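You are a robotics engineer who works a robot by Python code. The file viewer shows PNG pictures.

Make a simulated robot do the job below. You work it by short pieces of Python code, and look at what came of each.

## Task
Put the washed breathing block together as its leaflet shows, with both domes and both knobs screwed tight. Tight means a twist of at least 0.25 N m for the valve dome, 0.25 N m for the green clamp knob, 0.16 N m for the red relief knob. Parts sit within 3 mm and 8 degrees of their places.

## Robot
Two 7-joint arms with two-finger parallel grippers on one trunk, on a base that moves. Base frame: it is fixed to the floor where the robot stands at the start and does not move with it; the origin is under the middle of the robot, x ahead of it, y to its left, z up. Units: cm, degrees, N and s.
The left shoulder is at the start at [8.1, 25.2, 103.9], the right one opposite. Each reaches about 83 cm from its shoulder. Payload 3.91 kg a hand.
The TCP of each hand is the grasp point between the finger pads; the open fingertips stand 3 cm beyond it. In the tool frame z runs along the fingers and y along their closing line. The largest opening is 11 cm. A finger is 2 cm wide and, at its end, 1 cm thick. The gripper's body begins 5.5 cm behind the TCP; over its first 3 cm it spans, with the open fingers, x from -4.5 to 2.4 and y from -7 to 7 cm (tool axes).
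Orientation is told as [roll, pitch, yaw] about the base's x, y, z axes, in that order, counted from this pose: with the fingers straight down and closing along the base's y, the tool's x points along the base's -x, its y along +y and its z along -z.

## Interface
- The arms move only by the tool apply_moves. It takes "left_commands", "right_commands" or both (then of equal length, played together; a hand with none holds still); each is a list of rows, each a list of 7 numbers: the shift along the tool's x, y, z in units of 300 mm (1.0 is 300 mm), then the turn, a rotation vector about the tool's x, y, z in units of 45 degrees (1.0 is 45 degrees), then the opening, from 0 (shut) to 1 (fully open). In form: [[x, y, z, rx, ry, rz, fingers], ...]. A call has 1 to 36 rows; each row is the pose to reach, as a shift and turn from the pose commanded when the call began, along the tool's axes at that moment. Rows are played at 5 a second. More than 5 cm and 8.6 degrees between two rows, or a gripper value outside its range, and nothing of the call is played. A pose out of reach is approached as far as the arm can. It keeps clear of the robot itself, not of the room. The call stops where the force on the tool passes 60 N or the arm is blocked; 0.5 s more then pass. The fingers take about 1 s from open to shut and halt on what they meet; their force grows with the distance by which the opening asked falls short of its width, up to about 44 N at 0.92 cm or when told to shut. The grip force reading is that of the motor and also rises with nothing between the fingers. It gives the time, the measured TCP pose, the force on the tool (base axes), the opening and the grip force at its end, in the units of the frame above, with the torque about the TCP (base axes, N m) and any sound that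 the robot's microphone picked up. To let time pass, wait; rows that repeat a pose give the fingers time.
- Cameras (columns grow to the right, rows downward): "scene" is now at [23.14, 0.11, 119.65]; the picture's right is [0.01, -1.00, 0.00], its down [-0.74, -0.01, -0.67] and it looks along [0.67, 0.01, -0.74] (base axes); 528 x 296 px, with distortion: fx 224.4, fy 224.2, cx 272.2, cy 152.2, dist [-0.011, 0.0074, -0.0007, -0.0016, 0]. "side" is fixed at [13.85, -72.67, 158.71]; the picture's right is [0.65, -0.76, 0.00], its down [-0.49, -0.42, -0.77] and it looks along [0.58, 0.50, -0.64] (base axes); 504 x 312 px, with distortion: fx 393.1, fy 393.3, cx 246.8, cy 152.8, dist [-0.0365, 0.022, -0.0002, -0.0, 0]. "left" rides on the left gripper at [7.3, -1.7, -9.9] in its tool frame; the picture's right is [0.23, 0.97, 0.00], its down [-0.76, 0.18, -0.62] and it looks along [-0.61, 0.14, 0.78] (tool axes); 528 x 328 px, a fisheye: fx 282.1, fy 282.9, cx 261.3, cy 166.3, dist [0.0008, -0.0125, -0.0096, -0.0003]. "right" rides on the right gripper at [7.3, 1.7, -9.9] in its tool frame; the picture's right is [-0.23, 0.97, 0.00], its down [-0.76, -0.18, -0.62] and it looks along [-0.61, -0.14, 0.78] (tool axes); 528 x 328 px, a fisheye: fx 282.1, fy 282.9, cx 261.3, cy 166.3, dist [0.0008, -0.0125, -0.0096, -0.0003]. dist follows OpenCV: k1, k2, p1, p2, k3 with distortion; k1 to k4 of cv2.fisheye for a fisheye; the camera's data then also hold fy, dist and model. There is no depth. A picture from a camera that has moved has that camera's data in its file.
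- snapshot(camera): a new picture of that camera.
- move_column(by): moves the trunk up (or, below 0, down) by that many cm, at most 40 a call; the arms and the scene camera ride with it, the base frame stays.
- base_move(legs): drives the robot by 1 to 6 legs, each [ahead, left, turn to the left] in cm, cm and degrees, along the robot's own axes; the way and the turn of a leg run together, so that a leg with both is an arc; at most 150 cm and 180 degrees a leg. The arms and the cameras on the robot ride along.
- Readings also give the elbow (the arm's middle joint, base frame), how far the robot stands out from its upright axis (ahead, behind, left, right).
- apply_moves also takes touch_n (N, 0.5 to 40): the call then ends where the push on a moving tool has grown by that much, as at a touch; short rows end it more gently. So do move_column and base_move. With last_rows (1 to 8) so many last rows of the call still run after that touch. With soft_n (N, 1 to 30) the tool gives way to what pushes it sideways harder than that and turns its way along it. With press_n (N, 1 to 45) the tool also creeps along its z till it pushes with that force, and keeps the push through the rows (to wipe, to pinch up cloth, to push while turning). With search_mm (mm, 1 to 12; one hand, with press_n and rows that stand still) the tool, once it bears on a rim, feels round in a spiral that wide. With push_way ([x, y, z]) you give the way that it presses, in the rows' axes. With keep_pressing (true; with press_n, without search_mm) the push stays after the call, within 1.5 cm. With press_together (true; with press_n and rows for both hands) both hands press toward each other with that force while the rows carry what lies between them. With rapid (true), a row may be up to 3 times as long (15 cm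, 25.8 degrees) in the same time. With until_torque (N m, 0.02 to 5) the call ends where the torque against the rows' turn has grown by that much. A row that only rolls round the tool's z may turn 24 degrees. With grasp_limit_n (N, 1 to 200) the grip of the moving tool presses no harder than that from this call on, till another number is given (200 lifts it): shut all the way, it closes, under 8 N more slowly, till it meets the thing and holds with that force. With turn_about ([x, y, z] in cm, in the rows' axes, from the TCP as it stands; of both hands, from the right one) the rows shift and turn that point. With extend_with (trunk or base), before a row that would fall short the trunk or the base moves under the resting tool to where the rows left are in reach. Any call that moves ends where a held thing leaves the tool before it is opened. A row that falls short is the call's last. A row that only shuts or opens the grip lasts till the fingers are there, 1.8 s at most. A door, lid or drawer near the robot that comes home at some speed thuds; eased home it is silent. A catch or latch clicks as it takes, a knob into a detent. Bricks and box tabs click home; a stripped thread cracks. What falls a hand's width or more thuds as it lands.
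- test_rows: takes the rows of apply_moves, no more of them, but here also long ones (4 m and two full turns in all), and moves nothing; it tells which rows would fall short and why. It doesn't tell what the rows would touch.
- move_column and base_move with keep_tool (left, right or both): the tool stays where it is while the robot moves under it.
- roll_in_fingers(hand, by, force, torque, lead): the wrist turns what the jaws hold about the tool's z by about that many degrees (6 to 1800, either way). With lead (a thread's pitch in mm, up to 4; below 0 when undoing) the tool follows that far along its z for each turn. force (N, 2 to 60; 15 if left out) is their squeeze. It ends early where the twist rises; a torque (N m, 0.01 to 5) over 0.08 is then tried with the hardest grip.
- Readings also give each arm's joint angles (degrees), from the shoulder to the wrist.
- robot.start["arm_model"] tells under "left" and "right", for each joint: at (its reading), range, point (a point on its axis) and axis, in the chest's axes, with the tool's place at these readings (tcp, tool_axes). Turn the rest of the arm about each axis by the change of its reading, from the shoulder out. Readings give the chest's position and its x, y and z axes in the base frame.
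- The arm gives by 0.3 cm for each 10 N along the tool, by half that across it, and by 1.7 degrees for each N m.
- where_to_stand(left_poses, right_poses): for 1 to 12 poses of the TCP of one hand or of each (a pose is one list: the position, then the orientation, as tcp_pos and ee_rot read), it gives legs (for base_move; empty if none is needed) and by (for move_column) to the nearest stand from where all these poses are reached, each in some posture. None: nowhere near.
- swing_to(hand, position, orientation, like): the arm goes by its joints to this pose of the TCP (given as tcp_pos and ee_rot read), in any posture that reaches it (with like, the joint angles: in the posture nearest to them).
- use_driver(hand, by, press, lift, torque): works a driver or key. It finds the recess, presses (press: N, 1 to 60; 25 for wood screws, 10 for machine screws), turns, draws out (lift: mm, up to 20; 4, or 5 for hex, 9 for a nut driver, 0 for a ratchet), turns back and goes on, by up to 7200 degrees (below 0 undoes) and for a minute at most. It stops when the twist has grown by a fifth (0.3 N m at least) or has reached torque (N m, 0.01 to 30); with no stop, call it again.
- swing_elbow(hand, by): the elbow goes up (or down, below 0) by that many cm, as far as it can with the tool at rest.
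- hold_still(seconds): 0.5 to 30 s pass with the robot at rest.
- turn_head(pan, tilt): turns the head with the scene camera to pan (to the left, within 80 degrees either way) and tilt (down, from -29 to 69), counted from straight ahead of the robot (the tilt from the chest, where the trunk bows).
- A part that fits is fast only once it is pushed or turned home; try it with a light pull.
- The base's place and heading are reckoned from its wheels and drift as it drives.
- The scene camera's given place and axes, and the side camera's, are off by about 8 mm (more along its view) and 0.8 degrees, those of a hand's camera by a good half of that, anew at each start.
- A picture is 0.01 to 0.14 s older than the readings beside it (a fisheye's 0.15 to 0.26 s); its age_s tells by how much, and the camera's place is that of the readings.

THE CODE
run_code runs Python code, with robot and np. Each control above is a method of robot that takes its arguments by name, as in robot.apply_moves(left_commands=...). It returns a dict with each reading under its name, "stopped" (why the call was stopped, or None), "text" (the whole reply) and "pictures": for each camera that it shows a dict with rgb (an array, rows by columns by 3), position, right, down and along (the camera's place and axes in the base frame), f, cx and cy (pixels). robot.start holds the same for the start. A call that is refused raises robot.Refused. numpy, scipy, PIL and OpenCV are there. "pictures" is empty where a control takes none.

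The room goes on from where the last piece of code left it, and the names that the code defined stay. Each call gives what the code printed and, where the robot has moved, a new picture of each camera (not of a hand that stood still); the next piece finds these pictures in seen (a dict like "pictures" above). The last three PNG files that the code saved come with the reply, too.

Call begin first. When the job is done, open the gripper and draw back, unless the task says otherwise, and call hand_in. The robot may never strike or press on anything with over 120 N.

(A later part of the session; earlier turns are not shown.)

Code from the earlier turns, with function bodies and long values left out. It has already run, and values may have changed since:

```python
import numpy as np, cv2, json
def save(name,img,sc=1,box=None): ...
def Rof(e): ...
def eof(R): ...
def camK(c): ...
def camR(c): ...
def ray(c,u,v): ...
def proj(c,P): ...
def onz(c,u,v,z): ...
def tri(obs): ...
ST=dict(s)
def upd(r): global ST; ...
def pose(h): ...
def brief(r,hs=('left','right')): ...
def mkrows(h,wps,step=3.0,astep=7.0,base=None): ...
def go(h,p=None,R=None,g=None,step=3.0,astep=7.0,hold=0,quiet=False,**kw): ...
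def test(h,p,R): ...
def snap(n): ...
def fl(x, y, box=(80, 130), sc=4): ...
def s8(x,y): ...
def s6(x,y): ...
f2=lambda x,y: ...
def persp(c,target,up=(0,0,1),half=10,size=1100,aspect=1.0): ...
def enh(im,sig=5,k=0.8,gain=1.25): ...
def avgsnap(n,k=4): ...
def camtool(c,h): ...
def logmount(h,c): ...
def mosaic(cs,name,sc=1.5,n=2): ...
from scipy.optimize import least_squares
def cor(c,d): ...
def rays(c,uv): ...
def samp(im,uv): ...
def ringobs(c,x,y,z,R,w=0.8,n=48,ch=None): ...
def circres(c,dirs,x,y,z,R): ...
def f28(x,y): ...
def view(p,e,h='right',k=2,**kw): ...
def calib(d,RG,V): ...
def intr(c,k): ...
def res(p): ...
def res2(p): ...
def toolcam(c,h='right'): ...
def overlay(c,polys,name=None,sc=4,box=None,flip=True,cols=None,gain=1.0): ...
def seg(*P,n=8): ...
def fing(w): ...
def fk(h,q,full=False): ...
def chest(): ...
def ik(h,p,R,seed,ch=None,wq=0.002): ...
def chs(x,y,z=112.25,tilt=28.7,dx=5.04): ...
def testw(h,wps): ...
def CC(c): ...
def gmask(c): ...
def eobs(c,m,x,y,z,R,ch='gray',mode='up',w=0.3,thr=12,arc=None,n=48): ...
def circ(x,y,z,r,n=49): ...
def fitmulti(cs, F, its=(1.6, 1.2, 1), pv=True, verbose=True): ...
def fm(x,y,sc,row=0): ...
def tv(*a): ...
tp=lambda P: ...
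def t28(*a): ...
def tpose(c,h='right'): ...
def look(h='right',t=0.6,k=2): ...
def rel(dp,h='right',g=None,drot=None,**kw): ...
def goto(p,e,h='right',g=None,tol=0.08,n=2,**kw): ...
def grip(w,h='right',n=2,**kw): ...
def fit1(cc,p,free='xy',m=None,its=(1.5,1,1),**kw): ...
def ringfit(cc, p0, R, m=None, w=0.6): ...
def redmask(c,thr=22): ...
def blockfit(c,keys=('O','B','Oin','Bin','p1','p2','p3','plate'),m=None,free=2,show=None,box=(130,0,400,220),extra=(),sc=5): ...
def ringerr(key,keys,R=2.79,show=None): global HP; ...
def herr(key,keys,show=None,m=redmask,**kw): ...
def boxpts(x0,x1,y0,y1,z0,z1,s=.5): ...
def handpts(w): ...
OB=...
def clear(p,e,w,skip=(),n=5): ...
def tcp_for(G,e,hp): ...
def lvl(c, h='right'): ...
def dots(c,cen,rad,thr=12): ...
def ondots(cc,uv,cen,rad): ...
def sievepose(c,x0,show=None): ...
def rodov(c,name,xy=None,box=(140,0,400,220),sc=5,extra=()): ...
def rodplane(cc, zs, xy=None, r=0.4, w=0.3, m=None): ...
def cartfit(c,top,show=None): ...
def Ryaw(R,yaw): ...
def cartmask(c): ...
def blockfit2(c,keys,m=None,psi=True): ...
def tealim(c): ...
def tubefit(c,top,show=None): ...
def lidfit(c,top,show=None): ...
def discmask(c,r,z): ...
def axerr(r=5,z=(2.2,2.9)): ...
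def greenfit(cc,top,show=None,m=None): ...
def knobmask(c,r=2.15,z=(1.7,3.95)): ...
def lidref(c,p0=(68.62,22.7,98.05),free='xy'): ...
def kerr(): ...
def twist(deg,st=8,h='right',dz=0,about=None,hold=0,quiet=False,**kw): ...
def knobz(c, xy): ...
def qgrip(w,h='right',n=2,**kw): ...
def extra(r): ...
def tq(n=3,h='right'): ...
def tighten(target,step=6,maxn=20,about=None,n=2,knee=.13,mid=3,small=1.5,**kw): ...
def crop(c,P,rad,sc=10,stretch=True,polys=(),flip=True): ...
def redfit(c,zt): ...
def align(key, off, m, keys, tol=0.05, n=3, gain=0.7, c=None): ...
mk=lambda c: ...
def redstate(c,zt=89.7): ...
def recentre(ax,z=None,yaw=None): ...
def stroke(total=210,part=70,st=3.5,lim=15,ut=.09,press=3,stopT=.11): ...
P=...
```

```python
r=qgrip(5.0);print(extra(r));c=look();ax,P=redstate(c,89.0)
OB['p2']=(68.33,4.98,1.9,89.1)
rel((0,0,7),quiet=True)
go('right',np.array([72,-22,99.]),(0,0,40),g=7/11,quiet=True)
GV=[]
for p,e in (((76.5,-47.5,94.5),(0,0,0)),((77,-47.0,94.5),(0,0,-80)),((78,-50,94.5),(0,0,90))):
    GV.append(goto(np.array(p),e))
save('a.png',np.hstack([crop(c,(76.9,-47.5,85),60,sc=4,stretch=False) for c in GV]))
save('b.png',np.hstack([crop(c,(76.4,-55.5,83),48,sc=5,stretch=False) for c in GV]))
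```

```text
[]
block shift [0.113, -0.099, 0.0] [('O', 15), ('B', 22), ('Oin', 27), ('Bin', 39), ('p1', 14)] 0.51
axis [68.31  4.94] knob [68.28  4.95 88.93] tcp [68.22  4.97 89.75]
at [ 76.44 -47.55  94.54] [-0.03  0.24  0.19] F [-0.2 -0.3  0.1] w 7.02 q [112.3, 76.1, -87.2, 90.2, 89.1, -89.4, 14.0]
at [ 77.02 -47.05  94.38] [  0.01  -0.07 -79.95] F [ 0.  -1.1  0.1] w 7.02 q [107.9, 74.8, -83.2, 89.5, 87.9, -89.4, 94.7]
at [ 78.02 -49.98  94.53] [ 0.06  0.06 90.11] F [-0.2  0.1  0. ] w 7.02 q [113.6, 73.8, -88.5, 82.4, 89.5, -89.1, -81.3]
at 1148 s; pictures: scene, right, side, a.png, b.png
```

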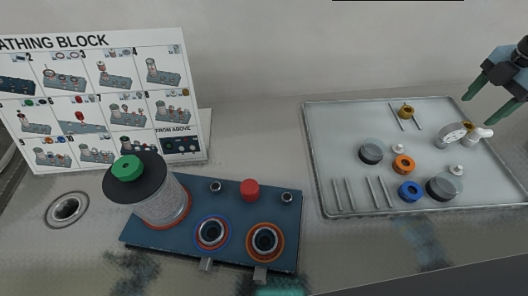

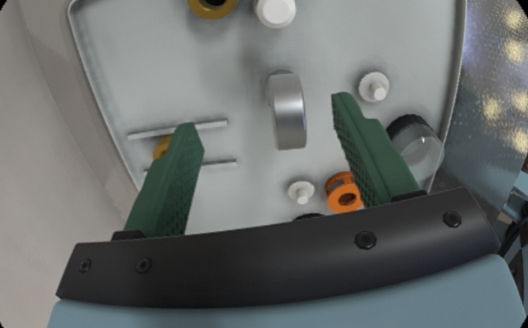

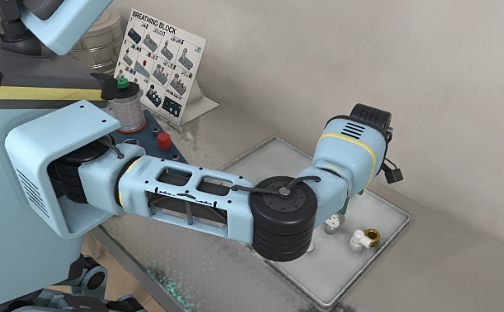

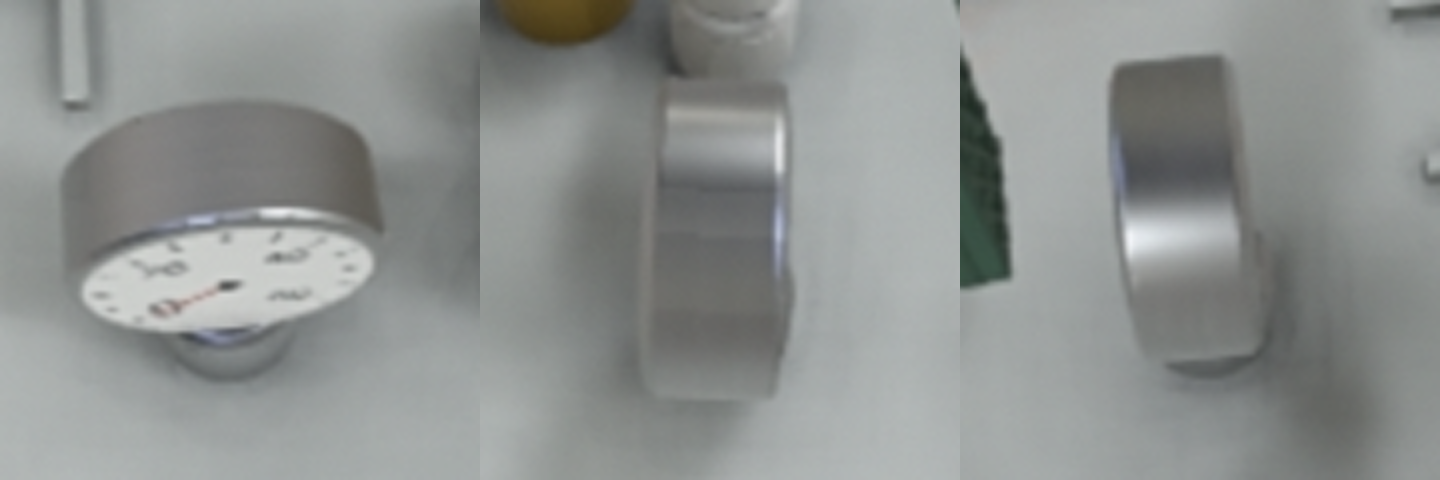

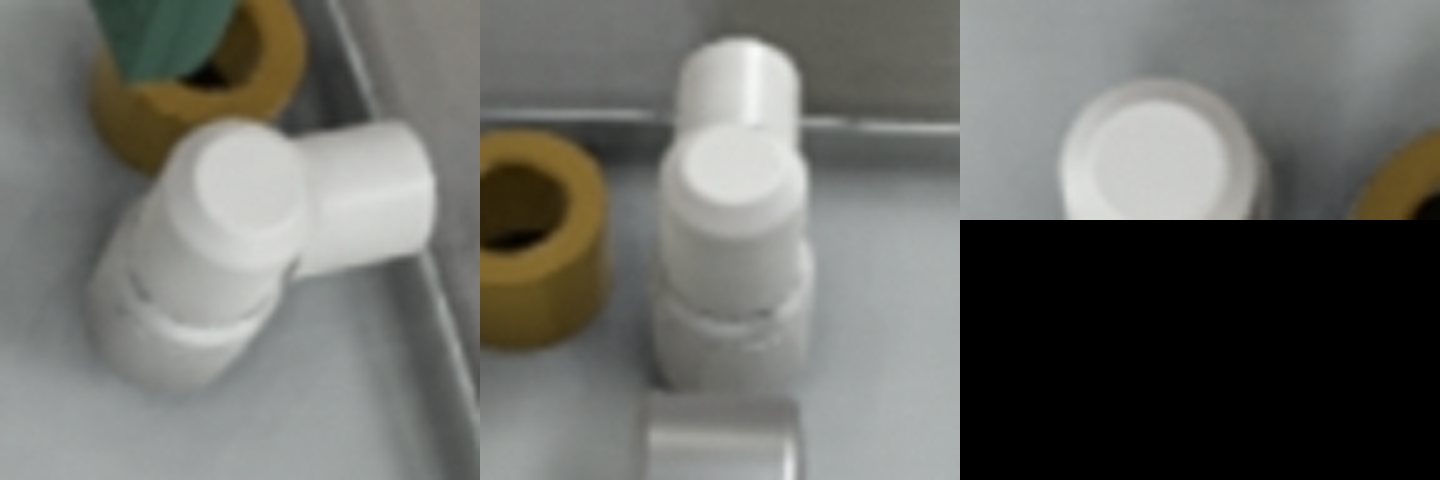

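```python
def vcirc(C,psi,d,R,n=49):
    a=np.linspace(0,2*np.pi,n);u=np.array([np.cos(np.radians(psi)),np.sin(np.radians(psi)),0]);v=np.array([-u[1],u[0],0])
    return np.array(C)+d*u+R*np.cos(a)[:,None]*v+R*np.sin(a)[:,None]*np.array([0,0,1.])
def gpolys(g,z0=80.5):
    x,y,zc,psi,R,h,rs=g[:7]
    return [vcirc((x,y,zc),psi,h,R),vcirc((x,y,zc),psi,-h,R),circ(x,y,z0,rs),circ(x,y,z0+2.2,rs)]
g=[76.9,-47.46,85.7,179,2.6,1.0,1.45]
save('a.png',np.hstack([crop(c,(76.9,-47.5,85),56,sc=5,stretch=False,polys=gpolys(g)) for c in GV]))
```

```text
at 1148 s; pictures: a.png
```

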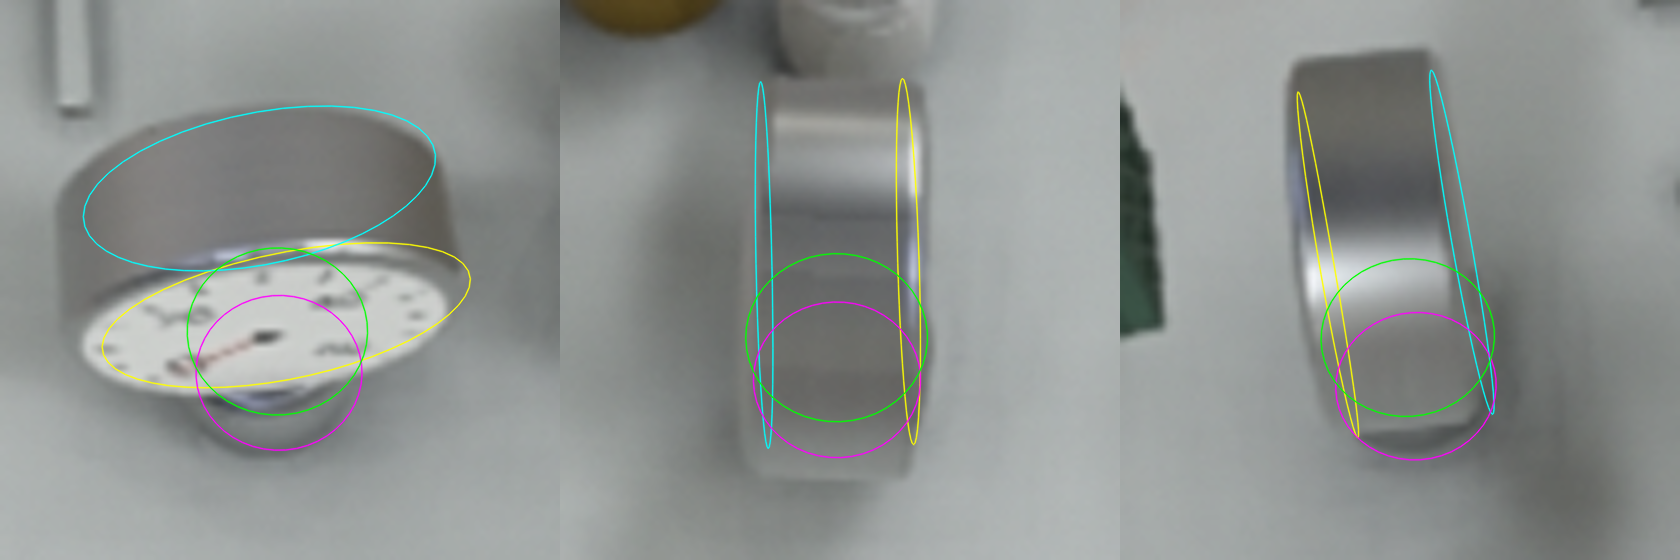

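```python
from scipy.spatial import ConvexHull
def uncrop(c,P,rad,sc,pts,xo=0):
    u,v=proj(CC(c),np.array([P],float))[0];u,v=int(round(u)),int(round(v));pts=np.array(pts,float)-[xo,0]
    return np.c_[u-rad+(2*rad*sc-1-pts[:,0]+.5)/sc-.5,v-rad+(2*rad*sc-1-pts[:,1]+.5)/sc-.5]
def hulld(cc,P3,uv):
    h=ConvexHull(proj(cc,P3));return (uv@h.equations[:,:2].T+h.equations[:,2]).max(1)
D=[[(57,250),(58,290),(447,190),(455,240),(300,103),(200,115),(120,148),(400,120)],
   [(790,77),(900,77),(755,200),(745,350),(745,430),(927,150),(928,250),(770,478),(890,478)],
   [(1305,59),(1415,49),(1287,120),(1297,260),(1320,370),(1445,130),(1462,250),(1370,431),(1460,422)]]
S=[[(270,458),(215,437),(330,440)],[],[(1410,459),(1497,380),(1365,446),(1465,441)]]
Pc=(76.9,-47.5,85);cs=[CC(c) for c in GV]
Du=[uncrop(c,Pc,56,5,d,560*i) for i,(c,d) in enumerate(zip(GV,D))];Su=[uncrop(c,Pc,56,5,d,560*i) if d else None for i,(c,d) in enumerate(zip(GV,S))]
ctr=uncrop(GV[0],Pc,56,5,[(266,337)])[0]
def res(g):
    P=gpolys(g);out=[hulld(cc,np.vstack(P[:2]),u) for cc,u in zip(cs,Du)]
    out+=[hulld(cc,np.vstack([circ(g[7],g[8],80.5,g[6]),circ(g[7],g[8],82.5,g[6])]),u) for cc,u in zip(cs,Su) if u is not None]
    out.append(proj(cs[0],np.array([P[0][:-1].mean(0)]))[0]-ctr)
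    return np.concatenate(out)
f=least_squares(res,g[:7]+[76.9,-47.46],loss='soft_l1');g=list(f.x);print(np.round(f.x,2),f.fun.std())
save('a.png',np.hstack([crop(c,Pc,56,sc=5,stretch=False,polys=gpolys(g)) for c in GV]))
```

```text
[ 76.82 -47.22  85.69 175.17   2.82   1.06   1.54  76.85 -47.36] 0.4389156734722902
at 1148 s; pictures: a.png
```

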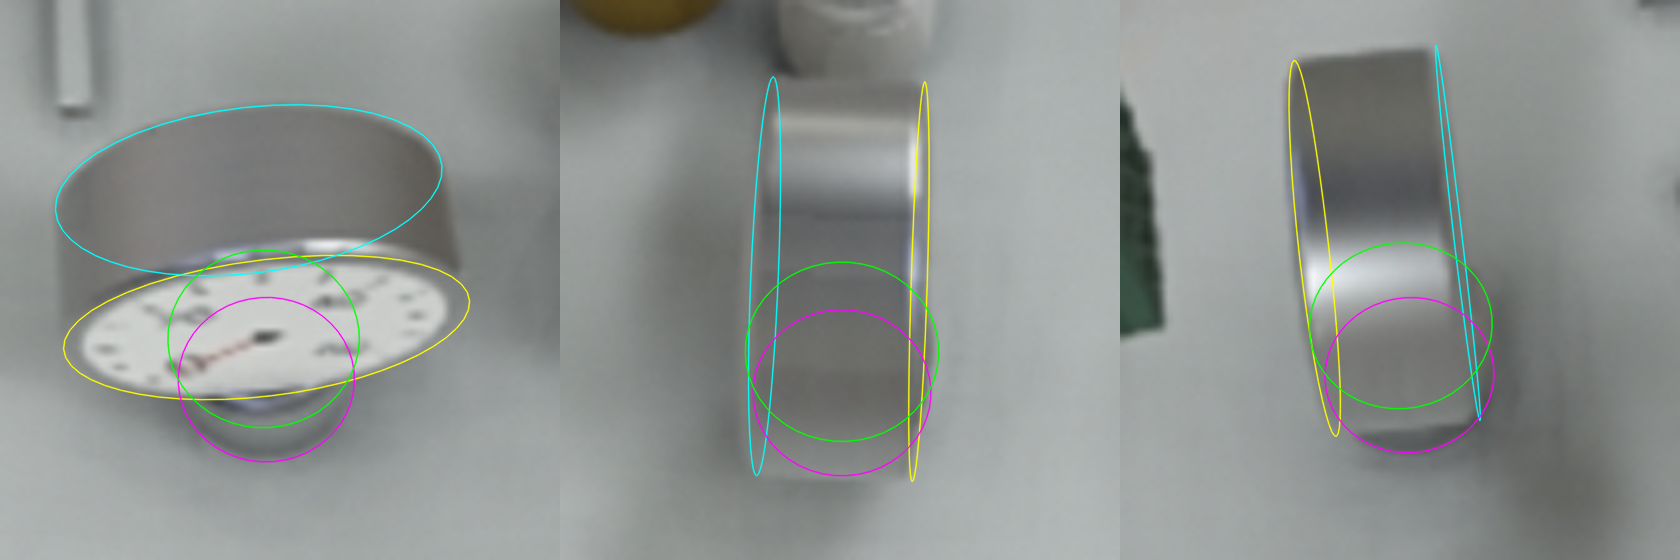

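```python
g[0],g[1]=76.83,-47.27;OB['gauge']=(76.83,-47.27,2.9,88.5)
e=(0,0,85.2);print(clear(np.array([76.83,-47.27,87.7]),e,3.8,skip=('gauge',)))
for o in ('p1',): print(clear(np.array([70.6,12.05,92.0]),(0,0,71.8),3.8,skip=('p1',)))
c1=goto(np.array([76.83,-47.27,92.5]),e,g=3.8/11)
c2=goto(np.array([76.83,-47.27,87.7]),e,step=.8,touch_n=3)
save('a.png',np.hstack([crop(c,(76.83,-47.27,85.7),80,sc=4,stretch=False,polys=gpolys(g)) for c in (c1,c2)]))
```

```text
[(4.25, 'f+', 'disc2'), (5.6, 'f-', 'elbow'), (5.72, 'f+', 'elbow'), (6.6, 'f-', 'brass2'), (7.84, 'f-', 'elbows')]
[(0.33, 'box', 'can'), (2.16, 'palm', 'can'), (3.23, 'box', 'green'), (3.37, 'carr', 'can'), (3.6, 'f+', 'can')]
at [ 76.93 -47.36  92.44] [ 0.38 -0.25 85.2 ] F [ 1.  -0.6 -1. ] w 3.79 q [110.9, 74.8, -88.6, 88.6, 89.1, -86.6, -71.2]
at [ 76.9  -47.18  87.82] [-0.08 -0.22 85.24] F [ 0.3 -1.   0.2] w 3.79 q [105.3, 74.0, -89.7, 87.8, 87.6, -79.8, -71.0]
at 1158 s; pictures: scene, right, side, a.png
```

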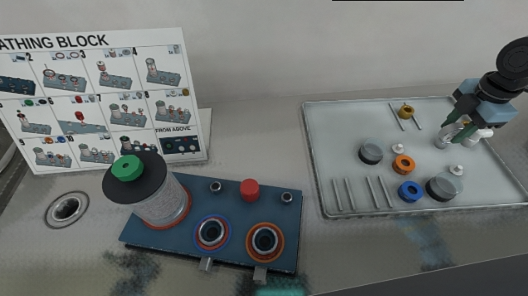

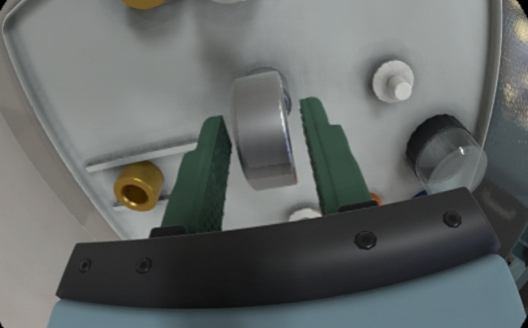

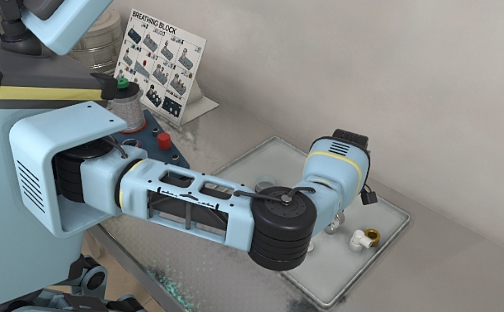

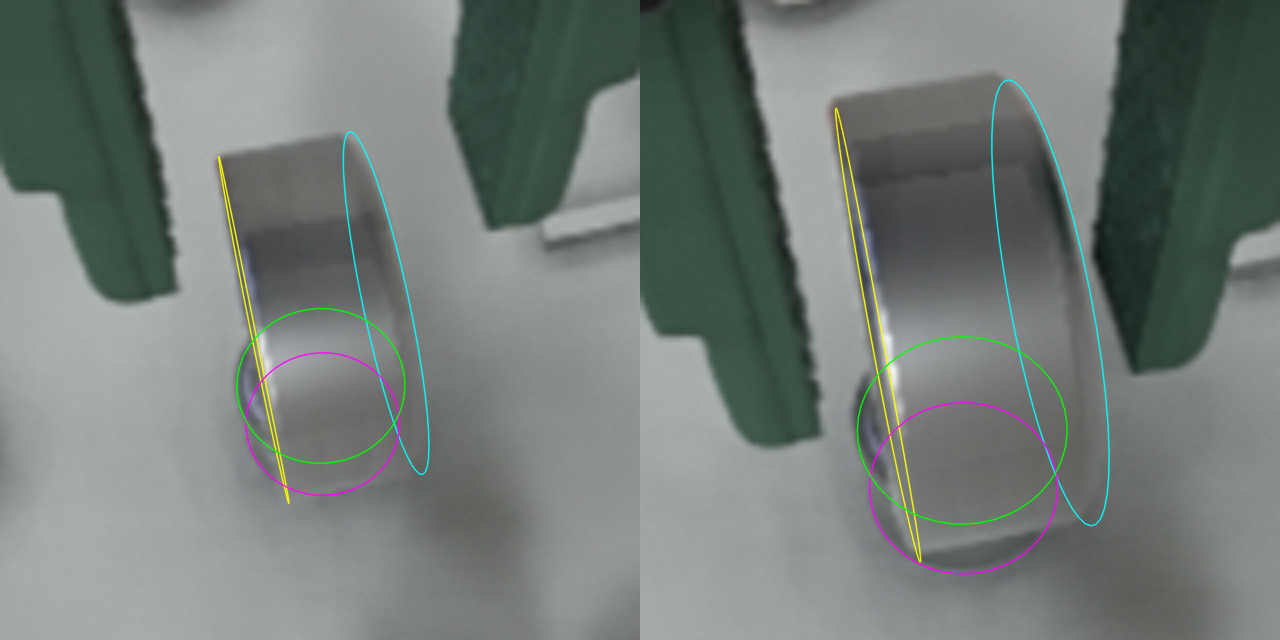

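```python
r=rel((-.11,-.02,.6),quiet=True);c=look();print(c['tcp'])
grip(2.8);grip(0,grasp_limit_n=12);grip(0,grasp_limit_n=35);c0=look();print(c0['tcp'],eof(c0['R']),c0['F'],c0['w']);zg=c0['tcp'][2]
g[0],g[1]=76.78,-47.2
c=goto(np.array([*c0['tcp'][:2],98.5]),eof(c0['R']),step=1.5)
g2=list(g);g2[0],g2[1],g2[2]=c['tcp'][0],c['tcp'][1],g[2]+c['tcp'][2]-zg
save('a.png',np.hstack([crop(c0,(76.8,-47.2,85.7),80,sc=4,stretch=False,polys=gpolys(g)),crop(c,g2[:3],80,sc=4,stretch=False,polys=gpolys(g2,80.5+c['tcp'][2]-zg))]))
```

```text
[ 76.74 -47.36  88.34]
right pos [76.81, -47.34, 88.36] rot [-0.1, -0.2, 85.3] F [-0.1, -0.2, -0.4] T [0.03, -0.04, -0.02] w 2.8 gf 0.0 q [105.8, 74.4, -89.2, 88.2, 87.7, -80.7, -71.1]
t 1159.7 stopped None ["right joints allow a turn about the tool's z of: [240.0, -100.0]"]
right pos [76.81, -47.34, 88.35] rot [0.0, -0.2, 85.3] F [0.4, -0.5, 0.6] T [-0.02, 0.01, -0.02] w 2.14 gf 12.3 q [105.8, 74.4, -89.3, 88.2, 87.7, -80.7, -71.1]
t 1161.3 stopped None ["right joints allow a turn about the tool's z of: [240.0, -100.0]"]
right pos [76.81, -47.34, 88.35] rot [0.0, -0.2, 85.3] F [0.3, 0.3, -0.5] T [0.0, 0.01, -0.01] w 2.16 gf 33.5 q [105.8, 74.4, -89.2, 88.2, 87.7, -80.7, -71.1]
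t 1161.8 stopped None ["right joints allow a turn about the tool's z of: [240.0, -100.0]"]
[ 76.75 -47.36  88.34] [-0.03 -0.18 85.21] [-0.3 -0.1 -0.1] 2.16
at [ 76.81 -47.46  98.53] [-0.   -0.19 84.67] F [-0.4 -0.7 -1.3] w 2.16 q [112.4, 75.1, -81.9, 89.1, 89.3, -95.0, -70.6]
at 1167 s; pictures: scene, right, side, a.png
```

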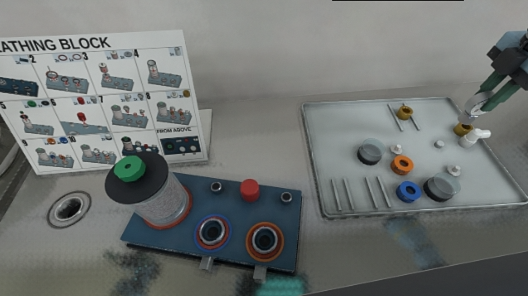

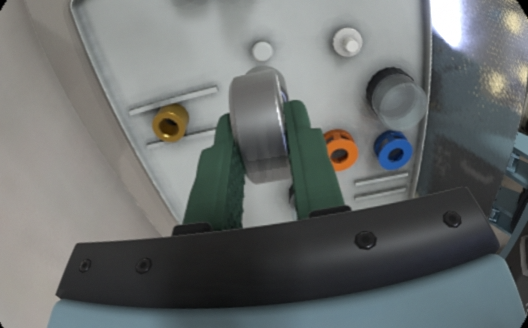

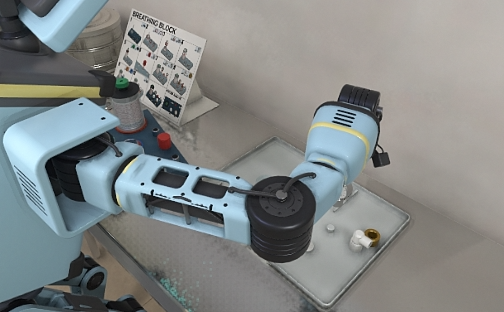

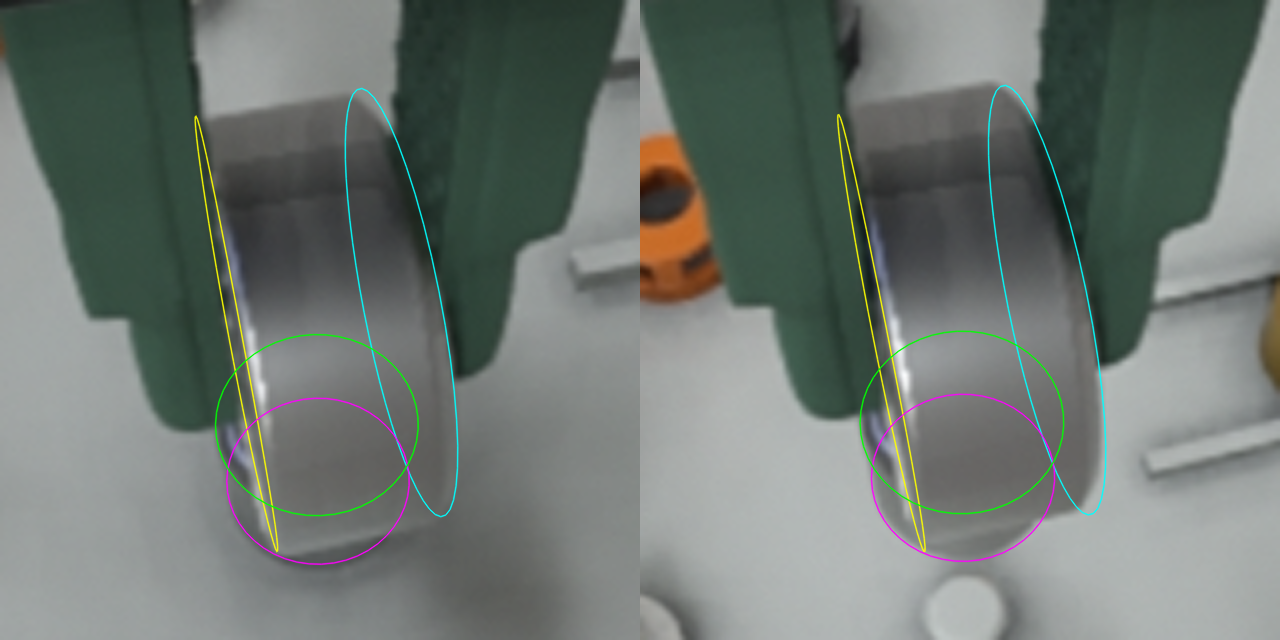

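```python
cc=CC(c);print(fit1(cc,[76.8,-47.3,81.5,.9],'xyr',ch='gray',mode='down',w=.3,thr=6))
save('b.png',crop(c,(76.8,-47.3,81),30,sc=8,stretch=True))
OB['gauge']=(76.8,-47.3,1.0,82.5)
go('right',np.array([73,-20,102.]),(0,0,78),quiet=True)
go('right',np.array([70.6,6,101.]),(0,0,71.8),quiet=True)
c=goto(np.array([70.62,12.04,98.]),(0,0,71.8),step=1.5,touch_n=5)
def gaugemask(c):
    m=np.zeros((328,528),np.uint8);tc=toolcam(c)
    P=np.vstack([vcirc((0,0,2.64),90,s,3.0) for s in(-1.3,1.3)]);cv2.fillConvexPoly(m,cv2.convexHull(proj(tc,P).astype(np.int32)),1)
    return np.maximum(m,discmask(c,1.7,(5,8)))
x=blockfit(c,keys=('O','B','Oin','Bin','p1','p3'),m=gaugemask(c),show='a.png',box=(150,0,400,200),sc=5,extra=[circ(*(c['tcp']+c['R']@[-.08,0,7.84]),1.52)])
```

```text
(array([ 76.83, -47.32,  81.5 ,   0.94]), 48, 0.22)
at [70.64 12.08 98.02] [ 0.03 -0.02 71.75] F [ 0.   0.3 -0.6] w 2.14 q [118.2, 2.0, -88.4, 93.0, 92.4, -91.5, 19.4]
block shift [0.187, -0.071, 0.0] [('B', 33), ('Bin', 48)] 0.41
at 1177 s; pictures: scene, right, side, b.png, a.png
```

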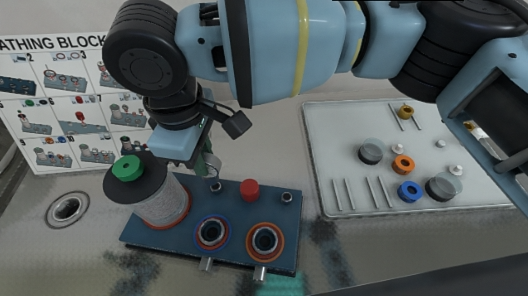

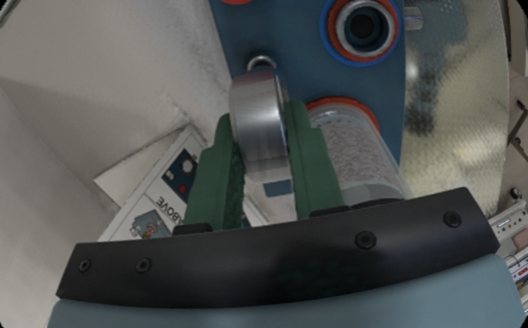

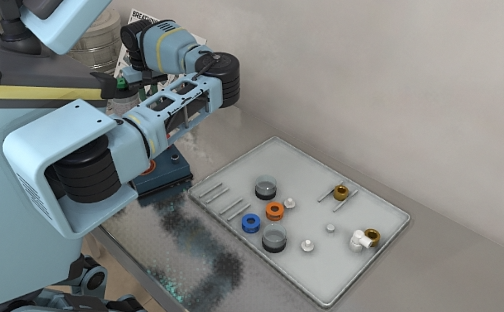

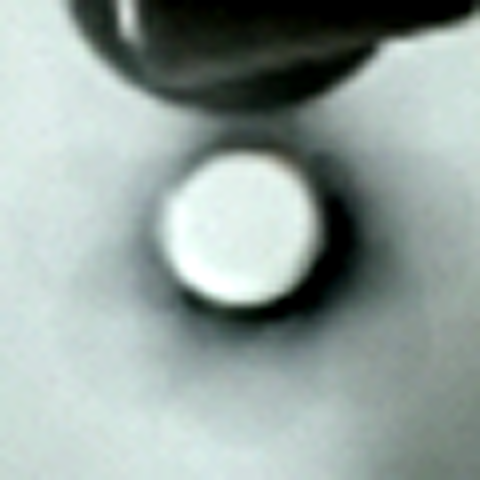

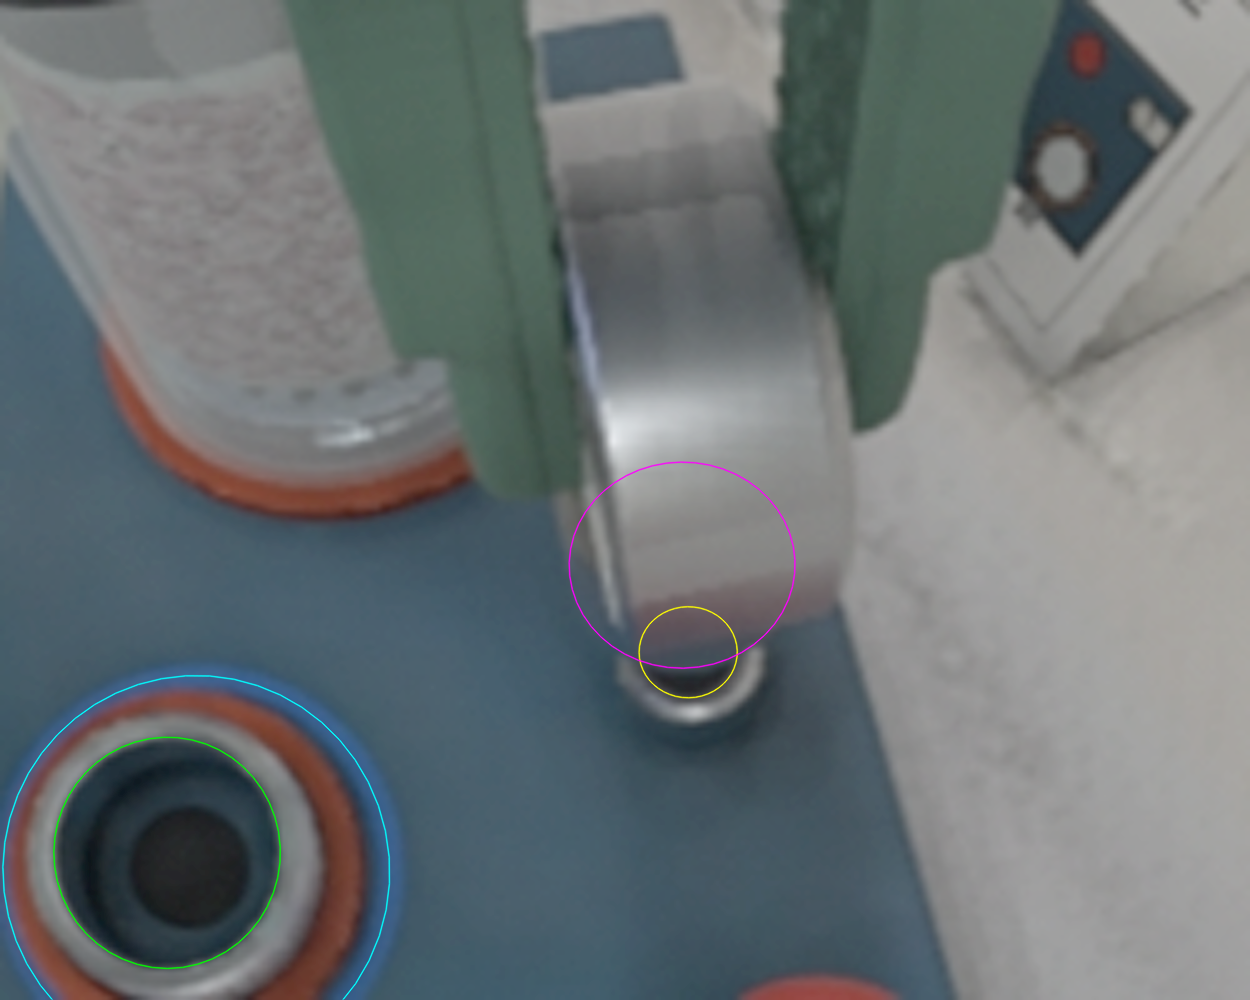

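```python
c=goto(np.array([70.66,11.94,95.1]),(0,0,71.8),step=.8,touch_n=4)
GK=('B','Bin');goff=(-.1,-.06,7.84)
c,err=align('p1',goff,gaugemask,GK,c=c,tol=.06)
r=rel((0,0,-2.6),step=.08,touch_n=4)
c,err=align('p1',goff,gaugemask,GK,n=0);print(c['F'],c['T'])
```

```text
at [70.63 11.98 95.09] [-0.06  0.02 71.84] F [-0.7  0.1 -1.6] w 2.14 q [116.0, 2.1, -91.2, 93.1, 90.1, -88.8, 19.4]
block shift [0.142, -0.127, 0.0] [('B', 35), ('Bin', 48)] 0.46
  err [-0.103, -0.08] tcp [70.63 11.98 95.09]
block shift [0.145, -0.111, 0.0] [('B', 36), ('Bin', 48)] 0.44
  err [-0.089, 0.025] tcp [70.63 11.89 95.11]
block shift [0.111, -0.038, 0.0] [('B', 36), ('Bin', 48)] 0.42
  err [0.011, -0.014] tcp [70.49 12.   95.06]
right pos [70.68, 11.94, 94.4] rot [-0.2, 0.0, 71.8] F [0.1, 1.9, -1.2] T [0.1, -0.04, 0.02] w 2.14 gf 33.7 q [115.4, 2.2, -91.6, 93.4, 89.4, -88.4, 19.5]
t 1184.8 stopped stopped in row 10 (right hand): the force on the tool changed by as much as was asked; the commanded pose now lies on the row's line, as far along as the tool got ["right joints allow a turn about the tool's z of: [150.0, -190.0]", "stopped in row 10 (right hand): the force on the tool changed by as much as was asked; the commanded pose now lies on the row's line, as far along as the tool got"]
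block shift [0.095, -0.063, 0.0] [('B', 37), ('Bin', 48)] 0.47
  err [-0.095, -0.007] tcp [70.56 11.96 94.51]
[ 0.1  1.9 -1.2] [ 0.07 -0.01 -0.02]
at 1185 s; pictures: scene, right, side
```

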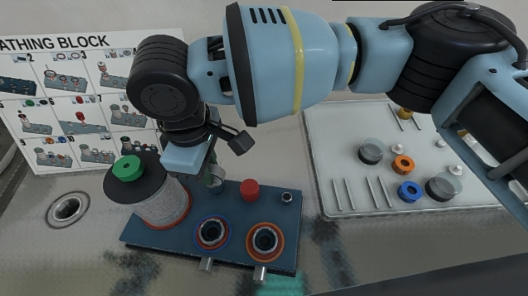

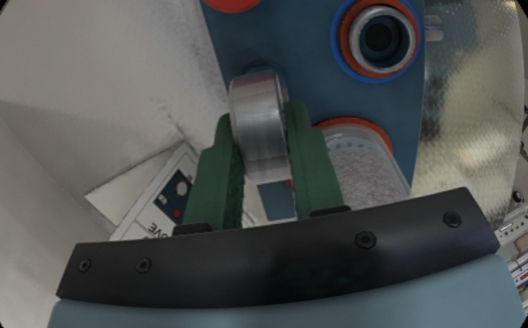

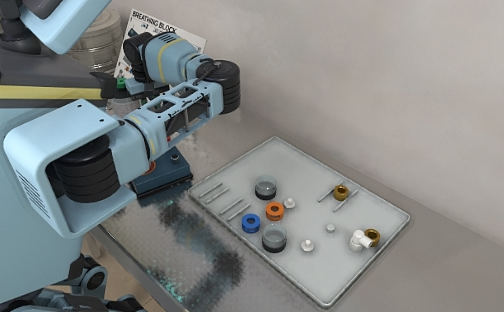

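```python
r=rel((0,.1,0),quiet=True);print(tq(2),ST['right_tcp_pos'])
r=rel((0,0,-2.0),step=.07,touch_n=5)
c,err=align('p1',goff,gaugemask,GK,n=0);print(c['F'],c['T'])
```

```text
(array([-0.01, -0.14, -0.01]), array([ 2.3 ,  0.1 , -0.25])) [70.64, 11.96, 94.41]
right pos [70.6, 11.93, 92.77] rot [-0.1, 0.0, 71.7] F [0.6, -0.8, -0.6] T [0.0, -0.02, 0.02] w 2.14 gf 33.6 q [113.8, 2.1, -92.7, 93.1, 87.7, -87.3, 19.5]
t 1193.2 stopped stopped in row 29 (right hand): the force on the tool changed by as much as was asked; the commanded pose now lies on the row's line, as far along as the tool got ["right joints allow a turn about the tool's z of: [150.0, -190.0]", 'heard: snap', "stopped in row 29 (right hand): the force on the tool changed by as much as was asked; the commanded pose now lies on the row's line, as far along as the tool got"]
block shift [0.069, -0.101, 0.0] [('B', 37), ('Bin', 48)] 0.5
  err [-0.107, -0.039] tcp [70.55 11.97 92.74]
[ 2.7 -2.6  1. ] [ 0.04 -0.01  0.04]
at 1194 s; pictures: scene, right, side
```

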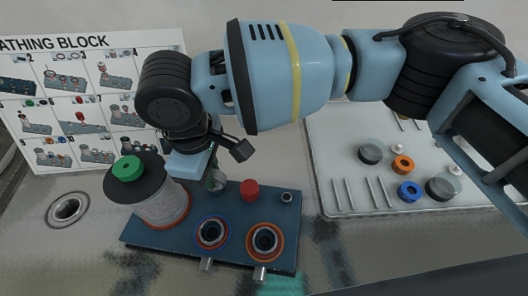

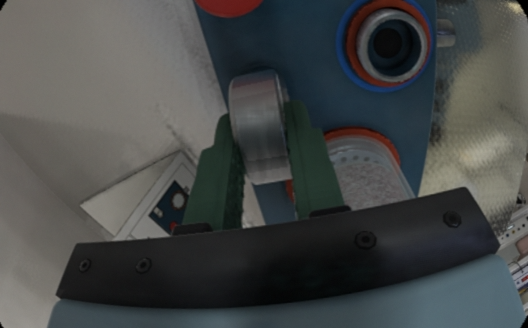

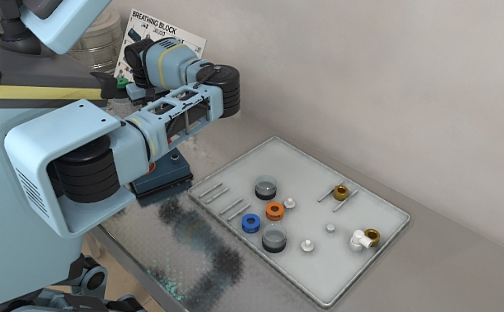

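```python
r=rel((0,0,-.7),step=.05,touch_n=10);print(tq(2))
r=rel((0,0,.5),step=.04,touch_n=3.5);print(tq(2))
```

```text
right pos [70.59, 11.93, 92.77] rot [-0.1, 0.0, 71.7] F [3.1, -3.4, -0.4] T [-0.04, -0.04, 0.01] w 2.14 gf 33.7 q [113.6, 2.0, -92.6, 93.0, 87.5, -87.5, 19.5]
t 1196.5 stopped stopped in row 11 (right hand): the force on the tool changed by as much as was asked; the commanded pose now lies on the row's line, as far along as the tool got ["right joints allow a turn about the tool's z of: [150.0, -190.0]", "stopped in row 11 (right hand): the force on the tool changed by as much as was asked; the commanded pose now lies on the row's line, as far along as the tool got"]
(array([ 0.18, -0.01,  0.07]), array([ 1.7, -5.9,  0.7]))
right pos [70.59, 11.93, 92.77] rot [-0.1, 0.0, 71.7] F [3.2, -0.6, -0.2] T [-0.01, 0.04, 0.06] w 2.14 gf 34.1 q [113.6, 2.1, -92.5, 93.1, 87.5, -87.5, 19.6]
t 1198.9 stopped stopped in row 4 (right hand): the force on the tool changed by as much as was asked; the commanded pose now lies on the row's line, as far along as the tool got ["right joints allow a turn about the tool's z of: [150.0, -190.0]", "stopped in row 4 (right hand): the force on the tool changed by as much as was asked; the commanded pose now lies on the row's line, as far along as the tool got"]
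(array([-0.01, -0.01, -0.01]), array([ 3.25, -0.1 ,  0.35]))
at 1200 s; pictures: scene, side
```

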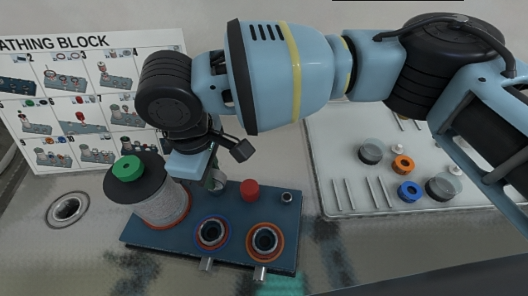

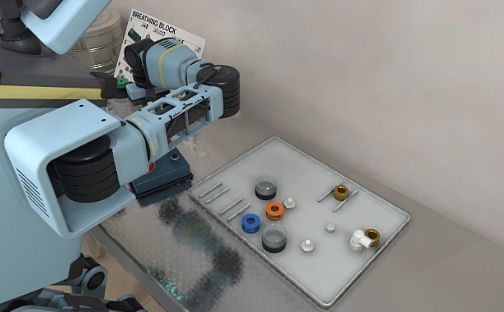

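```python
r=grip(3.8);c=look()
r=rel((0,0,8),step=1.5,quiet=True);c1=look()
gg=[70.62,12.0,85.7+4.35,161.8,2.82,1.06,1.54]
save('a.png',np.hstack([crop(cq,gg[:3],70,sc=4,stretch=False,polys=gpolys(gg,84.85)) for cq in (c,c1)]))
OB['p1']=(70.62,12.0,2.95,92.9)
go('right',np.array([72,-20,101.]),(0,0,40),g=5/11,quiet=True)
EV=[]
for p,e in (((76.4,-55.2,91.5),(0,0,0)),((76.4,-55.2,91.5),(0,0,-80)),((76.4,-55.2,91.5),(0,0,100))):
    EV.append(goto(np.array(p),e))
save('b.png',np.hstack([crop(c,(76.4,-55.8,83.5),56,sc=5,stretch=False) for c in EV]))
```

```text
right pos [70.54, 11.99, 92.74] rot [-0.1, 0.0, 71.7] F [0.8, -0.1, -0.2] T [0.03, 0.04, 0.0] w 3.84 gf 0.1 q [113.6, 2.0, -92.5, 93.3, 87.5, -87.5, 19.8]
t 1200.6 stopped None ["right joints allow a turn about the tool's z of: [150.0, -190.0]"]
at [ 76.31 -55.29  91.57] [0.24 0.11 0.06] F [-1.2 -0.5  0.3] w 5.04 q [104.2, 75.9, -83.3, 75.4, 88.7, -85.3, -0.5]
at [ 76.31 -55.18  91.51] [ -0.24  -0.23 -79.68] F [-0.4  0.1 -0.1] w 5.04 q [113.5, 76.3, -93.2, 76.5, 90.5, -84.5, 80.1]
at [ 76.44 -55.33  91.58] [ -0.28   0.42 100.1 ] F [-1.1 -0.3 -0.7] w 5.04 q [108.6, 76.1, -88.6, 76.0, 89.3, -84.0, -100.1]
at 1226 s; pictures: scene, right, side, a.png, b.png
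```

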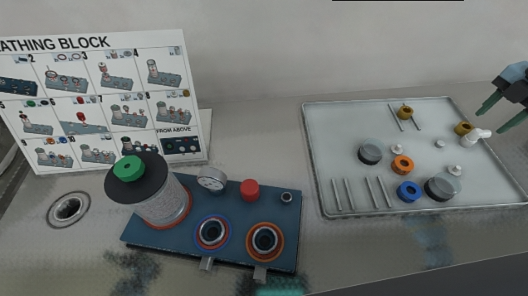

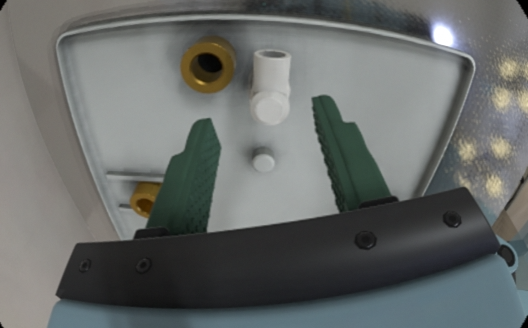

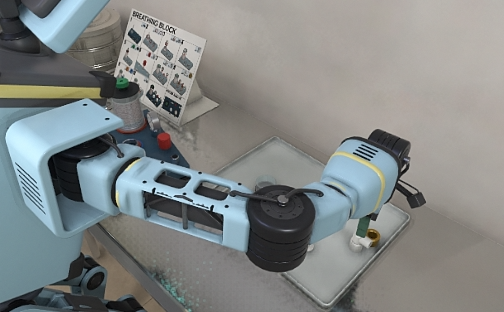

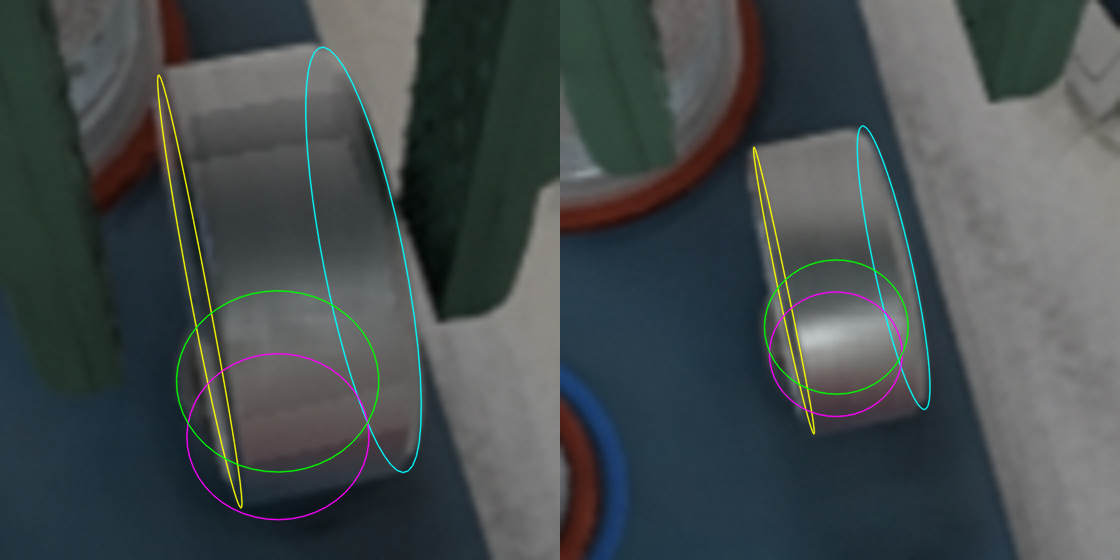

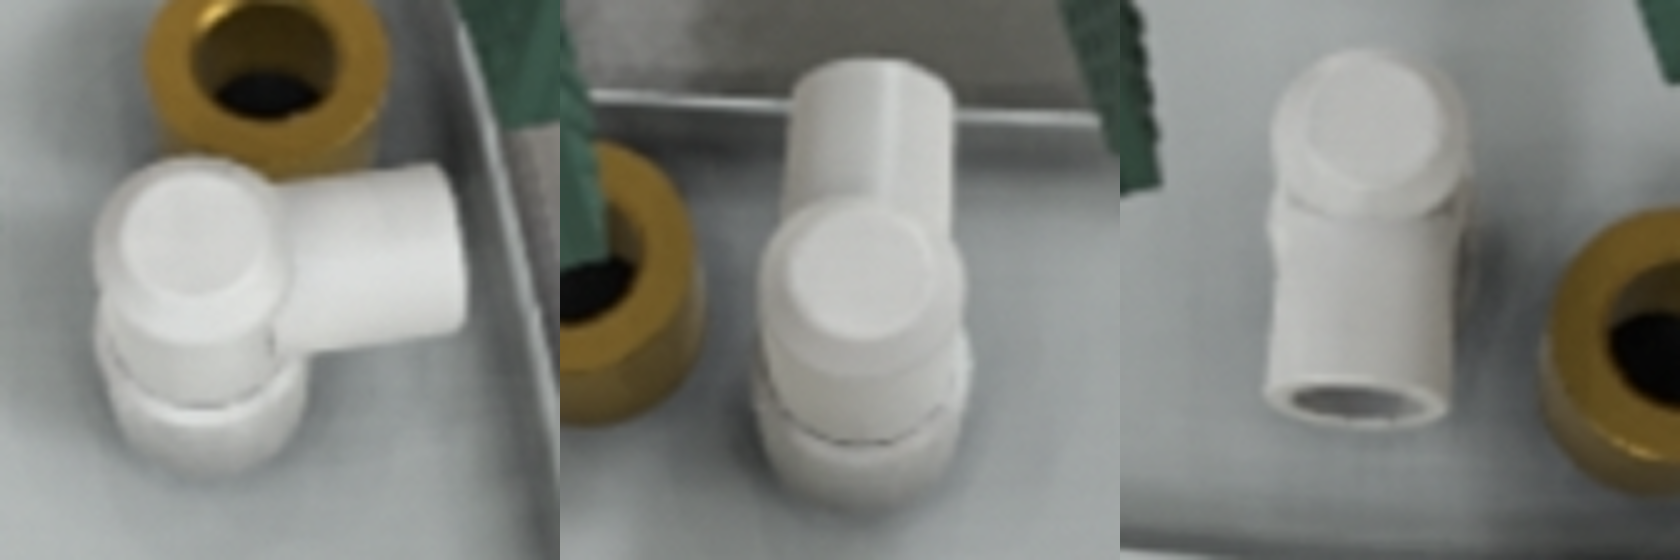

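```python
Pc=(76.4,-55.8,83.5);cs=[CC(c) for c in EV]
U=lambda i,p:uncrop(EV[i],Pc,56,5,p,560*i)
TOP=[U(0,[(121,235),(265,235),(193,169),(193,301)]),U(1,[(787,275),(935,275),(861,211),(861,339)]),U(2,[(1307,119),(1441,119),(1374,56),(1374,182)])]
BOD=[U(0,[(95,262),(195,157)]),U(1,[(758,295),(965,290),(861,197)]),U(2,[(1272,130),(1471,130)])]
SOC=[U(0,[(95,335),(308,385),(205,476),(140,452),(275,450)]),U(1,[(752,375),(974,375),(865,510),(790,480),(940,478)]),None]
SPO=[U(0,[(300,181),(425,165),(320,352),(450,333),(467,280),(458,215)]),U(1,[(790,105),(783,200),(955,105),(953,200),(873,58)]),U(2,[(1273,260),(1265,385),(1453,260),(1451,400),(1357,429)])]
def epolys(e,dz=0):
    x,y,zt,rt,zs,rb,rs,psi,zp,rp,L=e
    return [circ(x,y,zt+dz,rt),circ(x,y,zs+dz,rb),circ(x,y,82.7+dz,rs),circ(x,y,80.5+dz,rs),vcirc((x,y,zp+dz),psi,L,rp),vcirc((x,y,zp+dz),psi,0,rp)]
def res(e):
    P=epolys(e);out=[]
    for i,cc in enumerate(cs):
        out+=[hulld(cc,P[0],TOP[i]),hulld(cc,np.vstack([P[1],circ(e[0],e[1],82.7,e[5])]),BOD[i]),hulld(cc,np.vstack(P[4:6]),SPO[i])]
        if SOC[i] is not None: out.append(hulld(cc,np.vstack(P[2:4]),SOC[i]))
    return np.concatenate(out)
f=least_squares(res,[76.4,-55.2,85.7,.85,85.3,1.25,1.5,-90,84.2,1.1,3.4],loss='soft_l1');E=f.x;print(np.round(E,2),f.fun.std())
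save('b.png',np.hstack([crop(c,Pc,56,sc=5,stretch=False,polys=epolys(E)[:5]) for c in EV]))
```

```text
[ 76.12 -54.7   86.07   0.86  85.65   1.24   1.51 -95.28  84.65   1.12   3.24] 0.4139053999421243
at 1226 s; pictures: b.png
```

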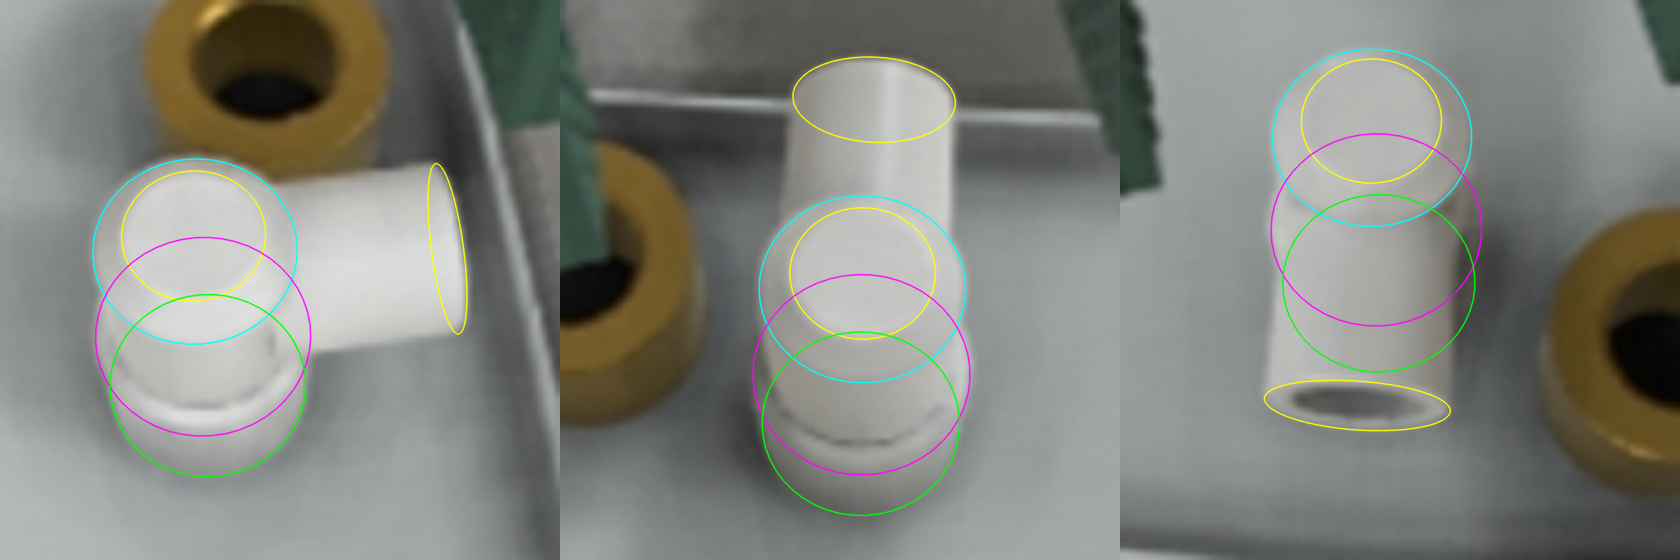

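```python
for c in EV[:3]: print(fit1(CC(c),[80.3,-56.6,82.8,1.88],'xy',m=gmask(c),ch='org',mode='down',w=.4,arc=(95,180)))
e=(0,0,84.9);print(clear(np.array([76.12,-54.7,86.3]),e,3.6,skip=('elbow','elbows')))
c1=goto(np.array([76.12,-54.7,90.5]),e,g=3.6/11)
c2=goto(np.array([76.12,-54.7,86.3]),e,step=.7,touch_n=3)
save('a.png',np.hstack([crop(c,(76.12,-55.2,84.7),70,sc=4,stretch=False,polys=epolys(E)[:5]) for c in (c1,c2)]))
```

```text
(array([ 80.37, -56.6 ,  82.8 ,   1.88]), 23, 0.11)
(array([ 80.38, -56.65,  82.8 ,   1.88]), 10, 0.12)
(array([ 80.37, -56.57,  82.8 ,   1.88]), 22, 0.05)
[(0.45, 'f-', 'brass2'), (4.34, 'f+', 'brass2'), (5.73, 'f-', 'gauge'), (5.74, 'f+', 'gauge'), (7.18, 'f+', 'disc2')]
at [ 76.1  -54.78  90.46] [ 0.09 -0.12 84.93] F [ 0.5 -0.5 -0.4] w 3.55 q [106.6, 76.3, -88.0, 77.1, 89.5, -83.0, -84.0]
at [ 76.11 -54.76  86.29] [-0.19  0.21 84.59] F [ 1.  -0.1 -0.4] w 3.55 q [101.6, 75.1, -88.7, 75.6, 89.3, -77.0, -84.0]
at 1234 s; pictures: scene, right, side, a.png
```

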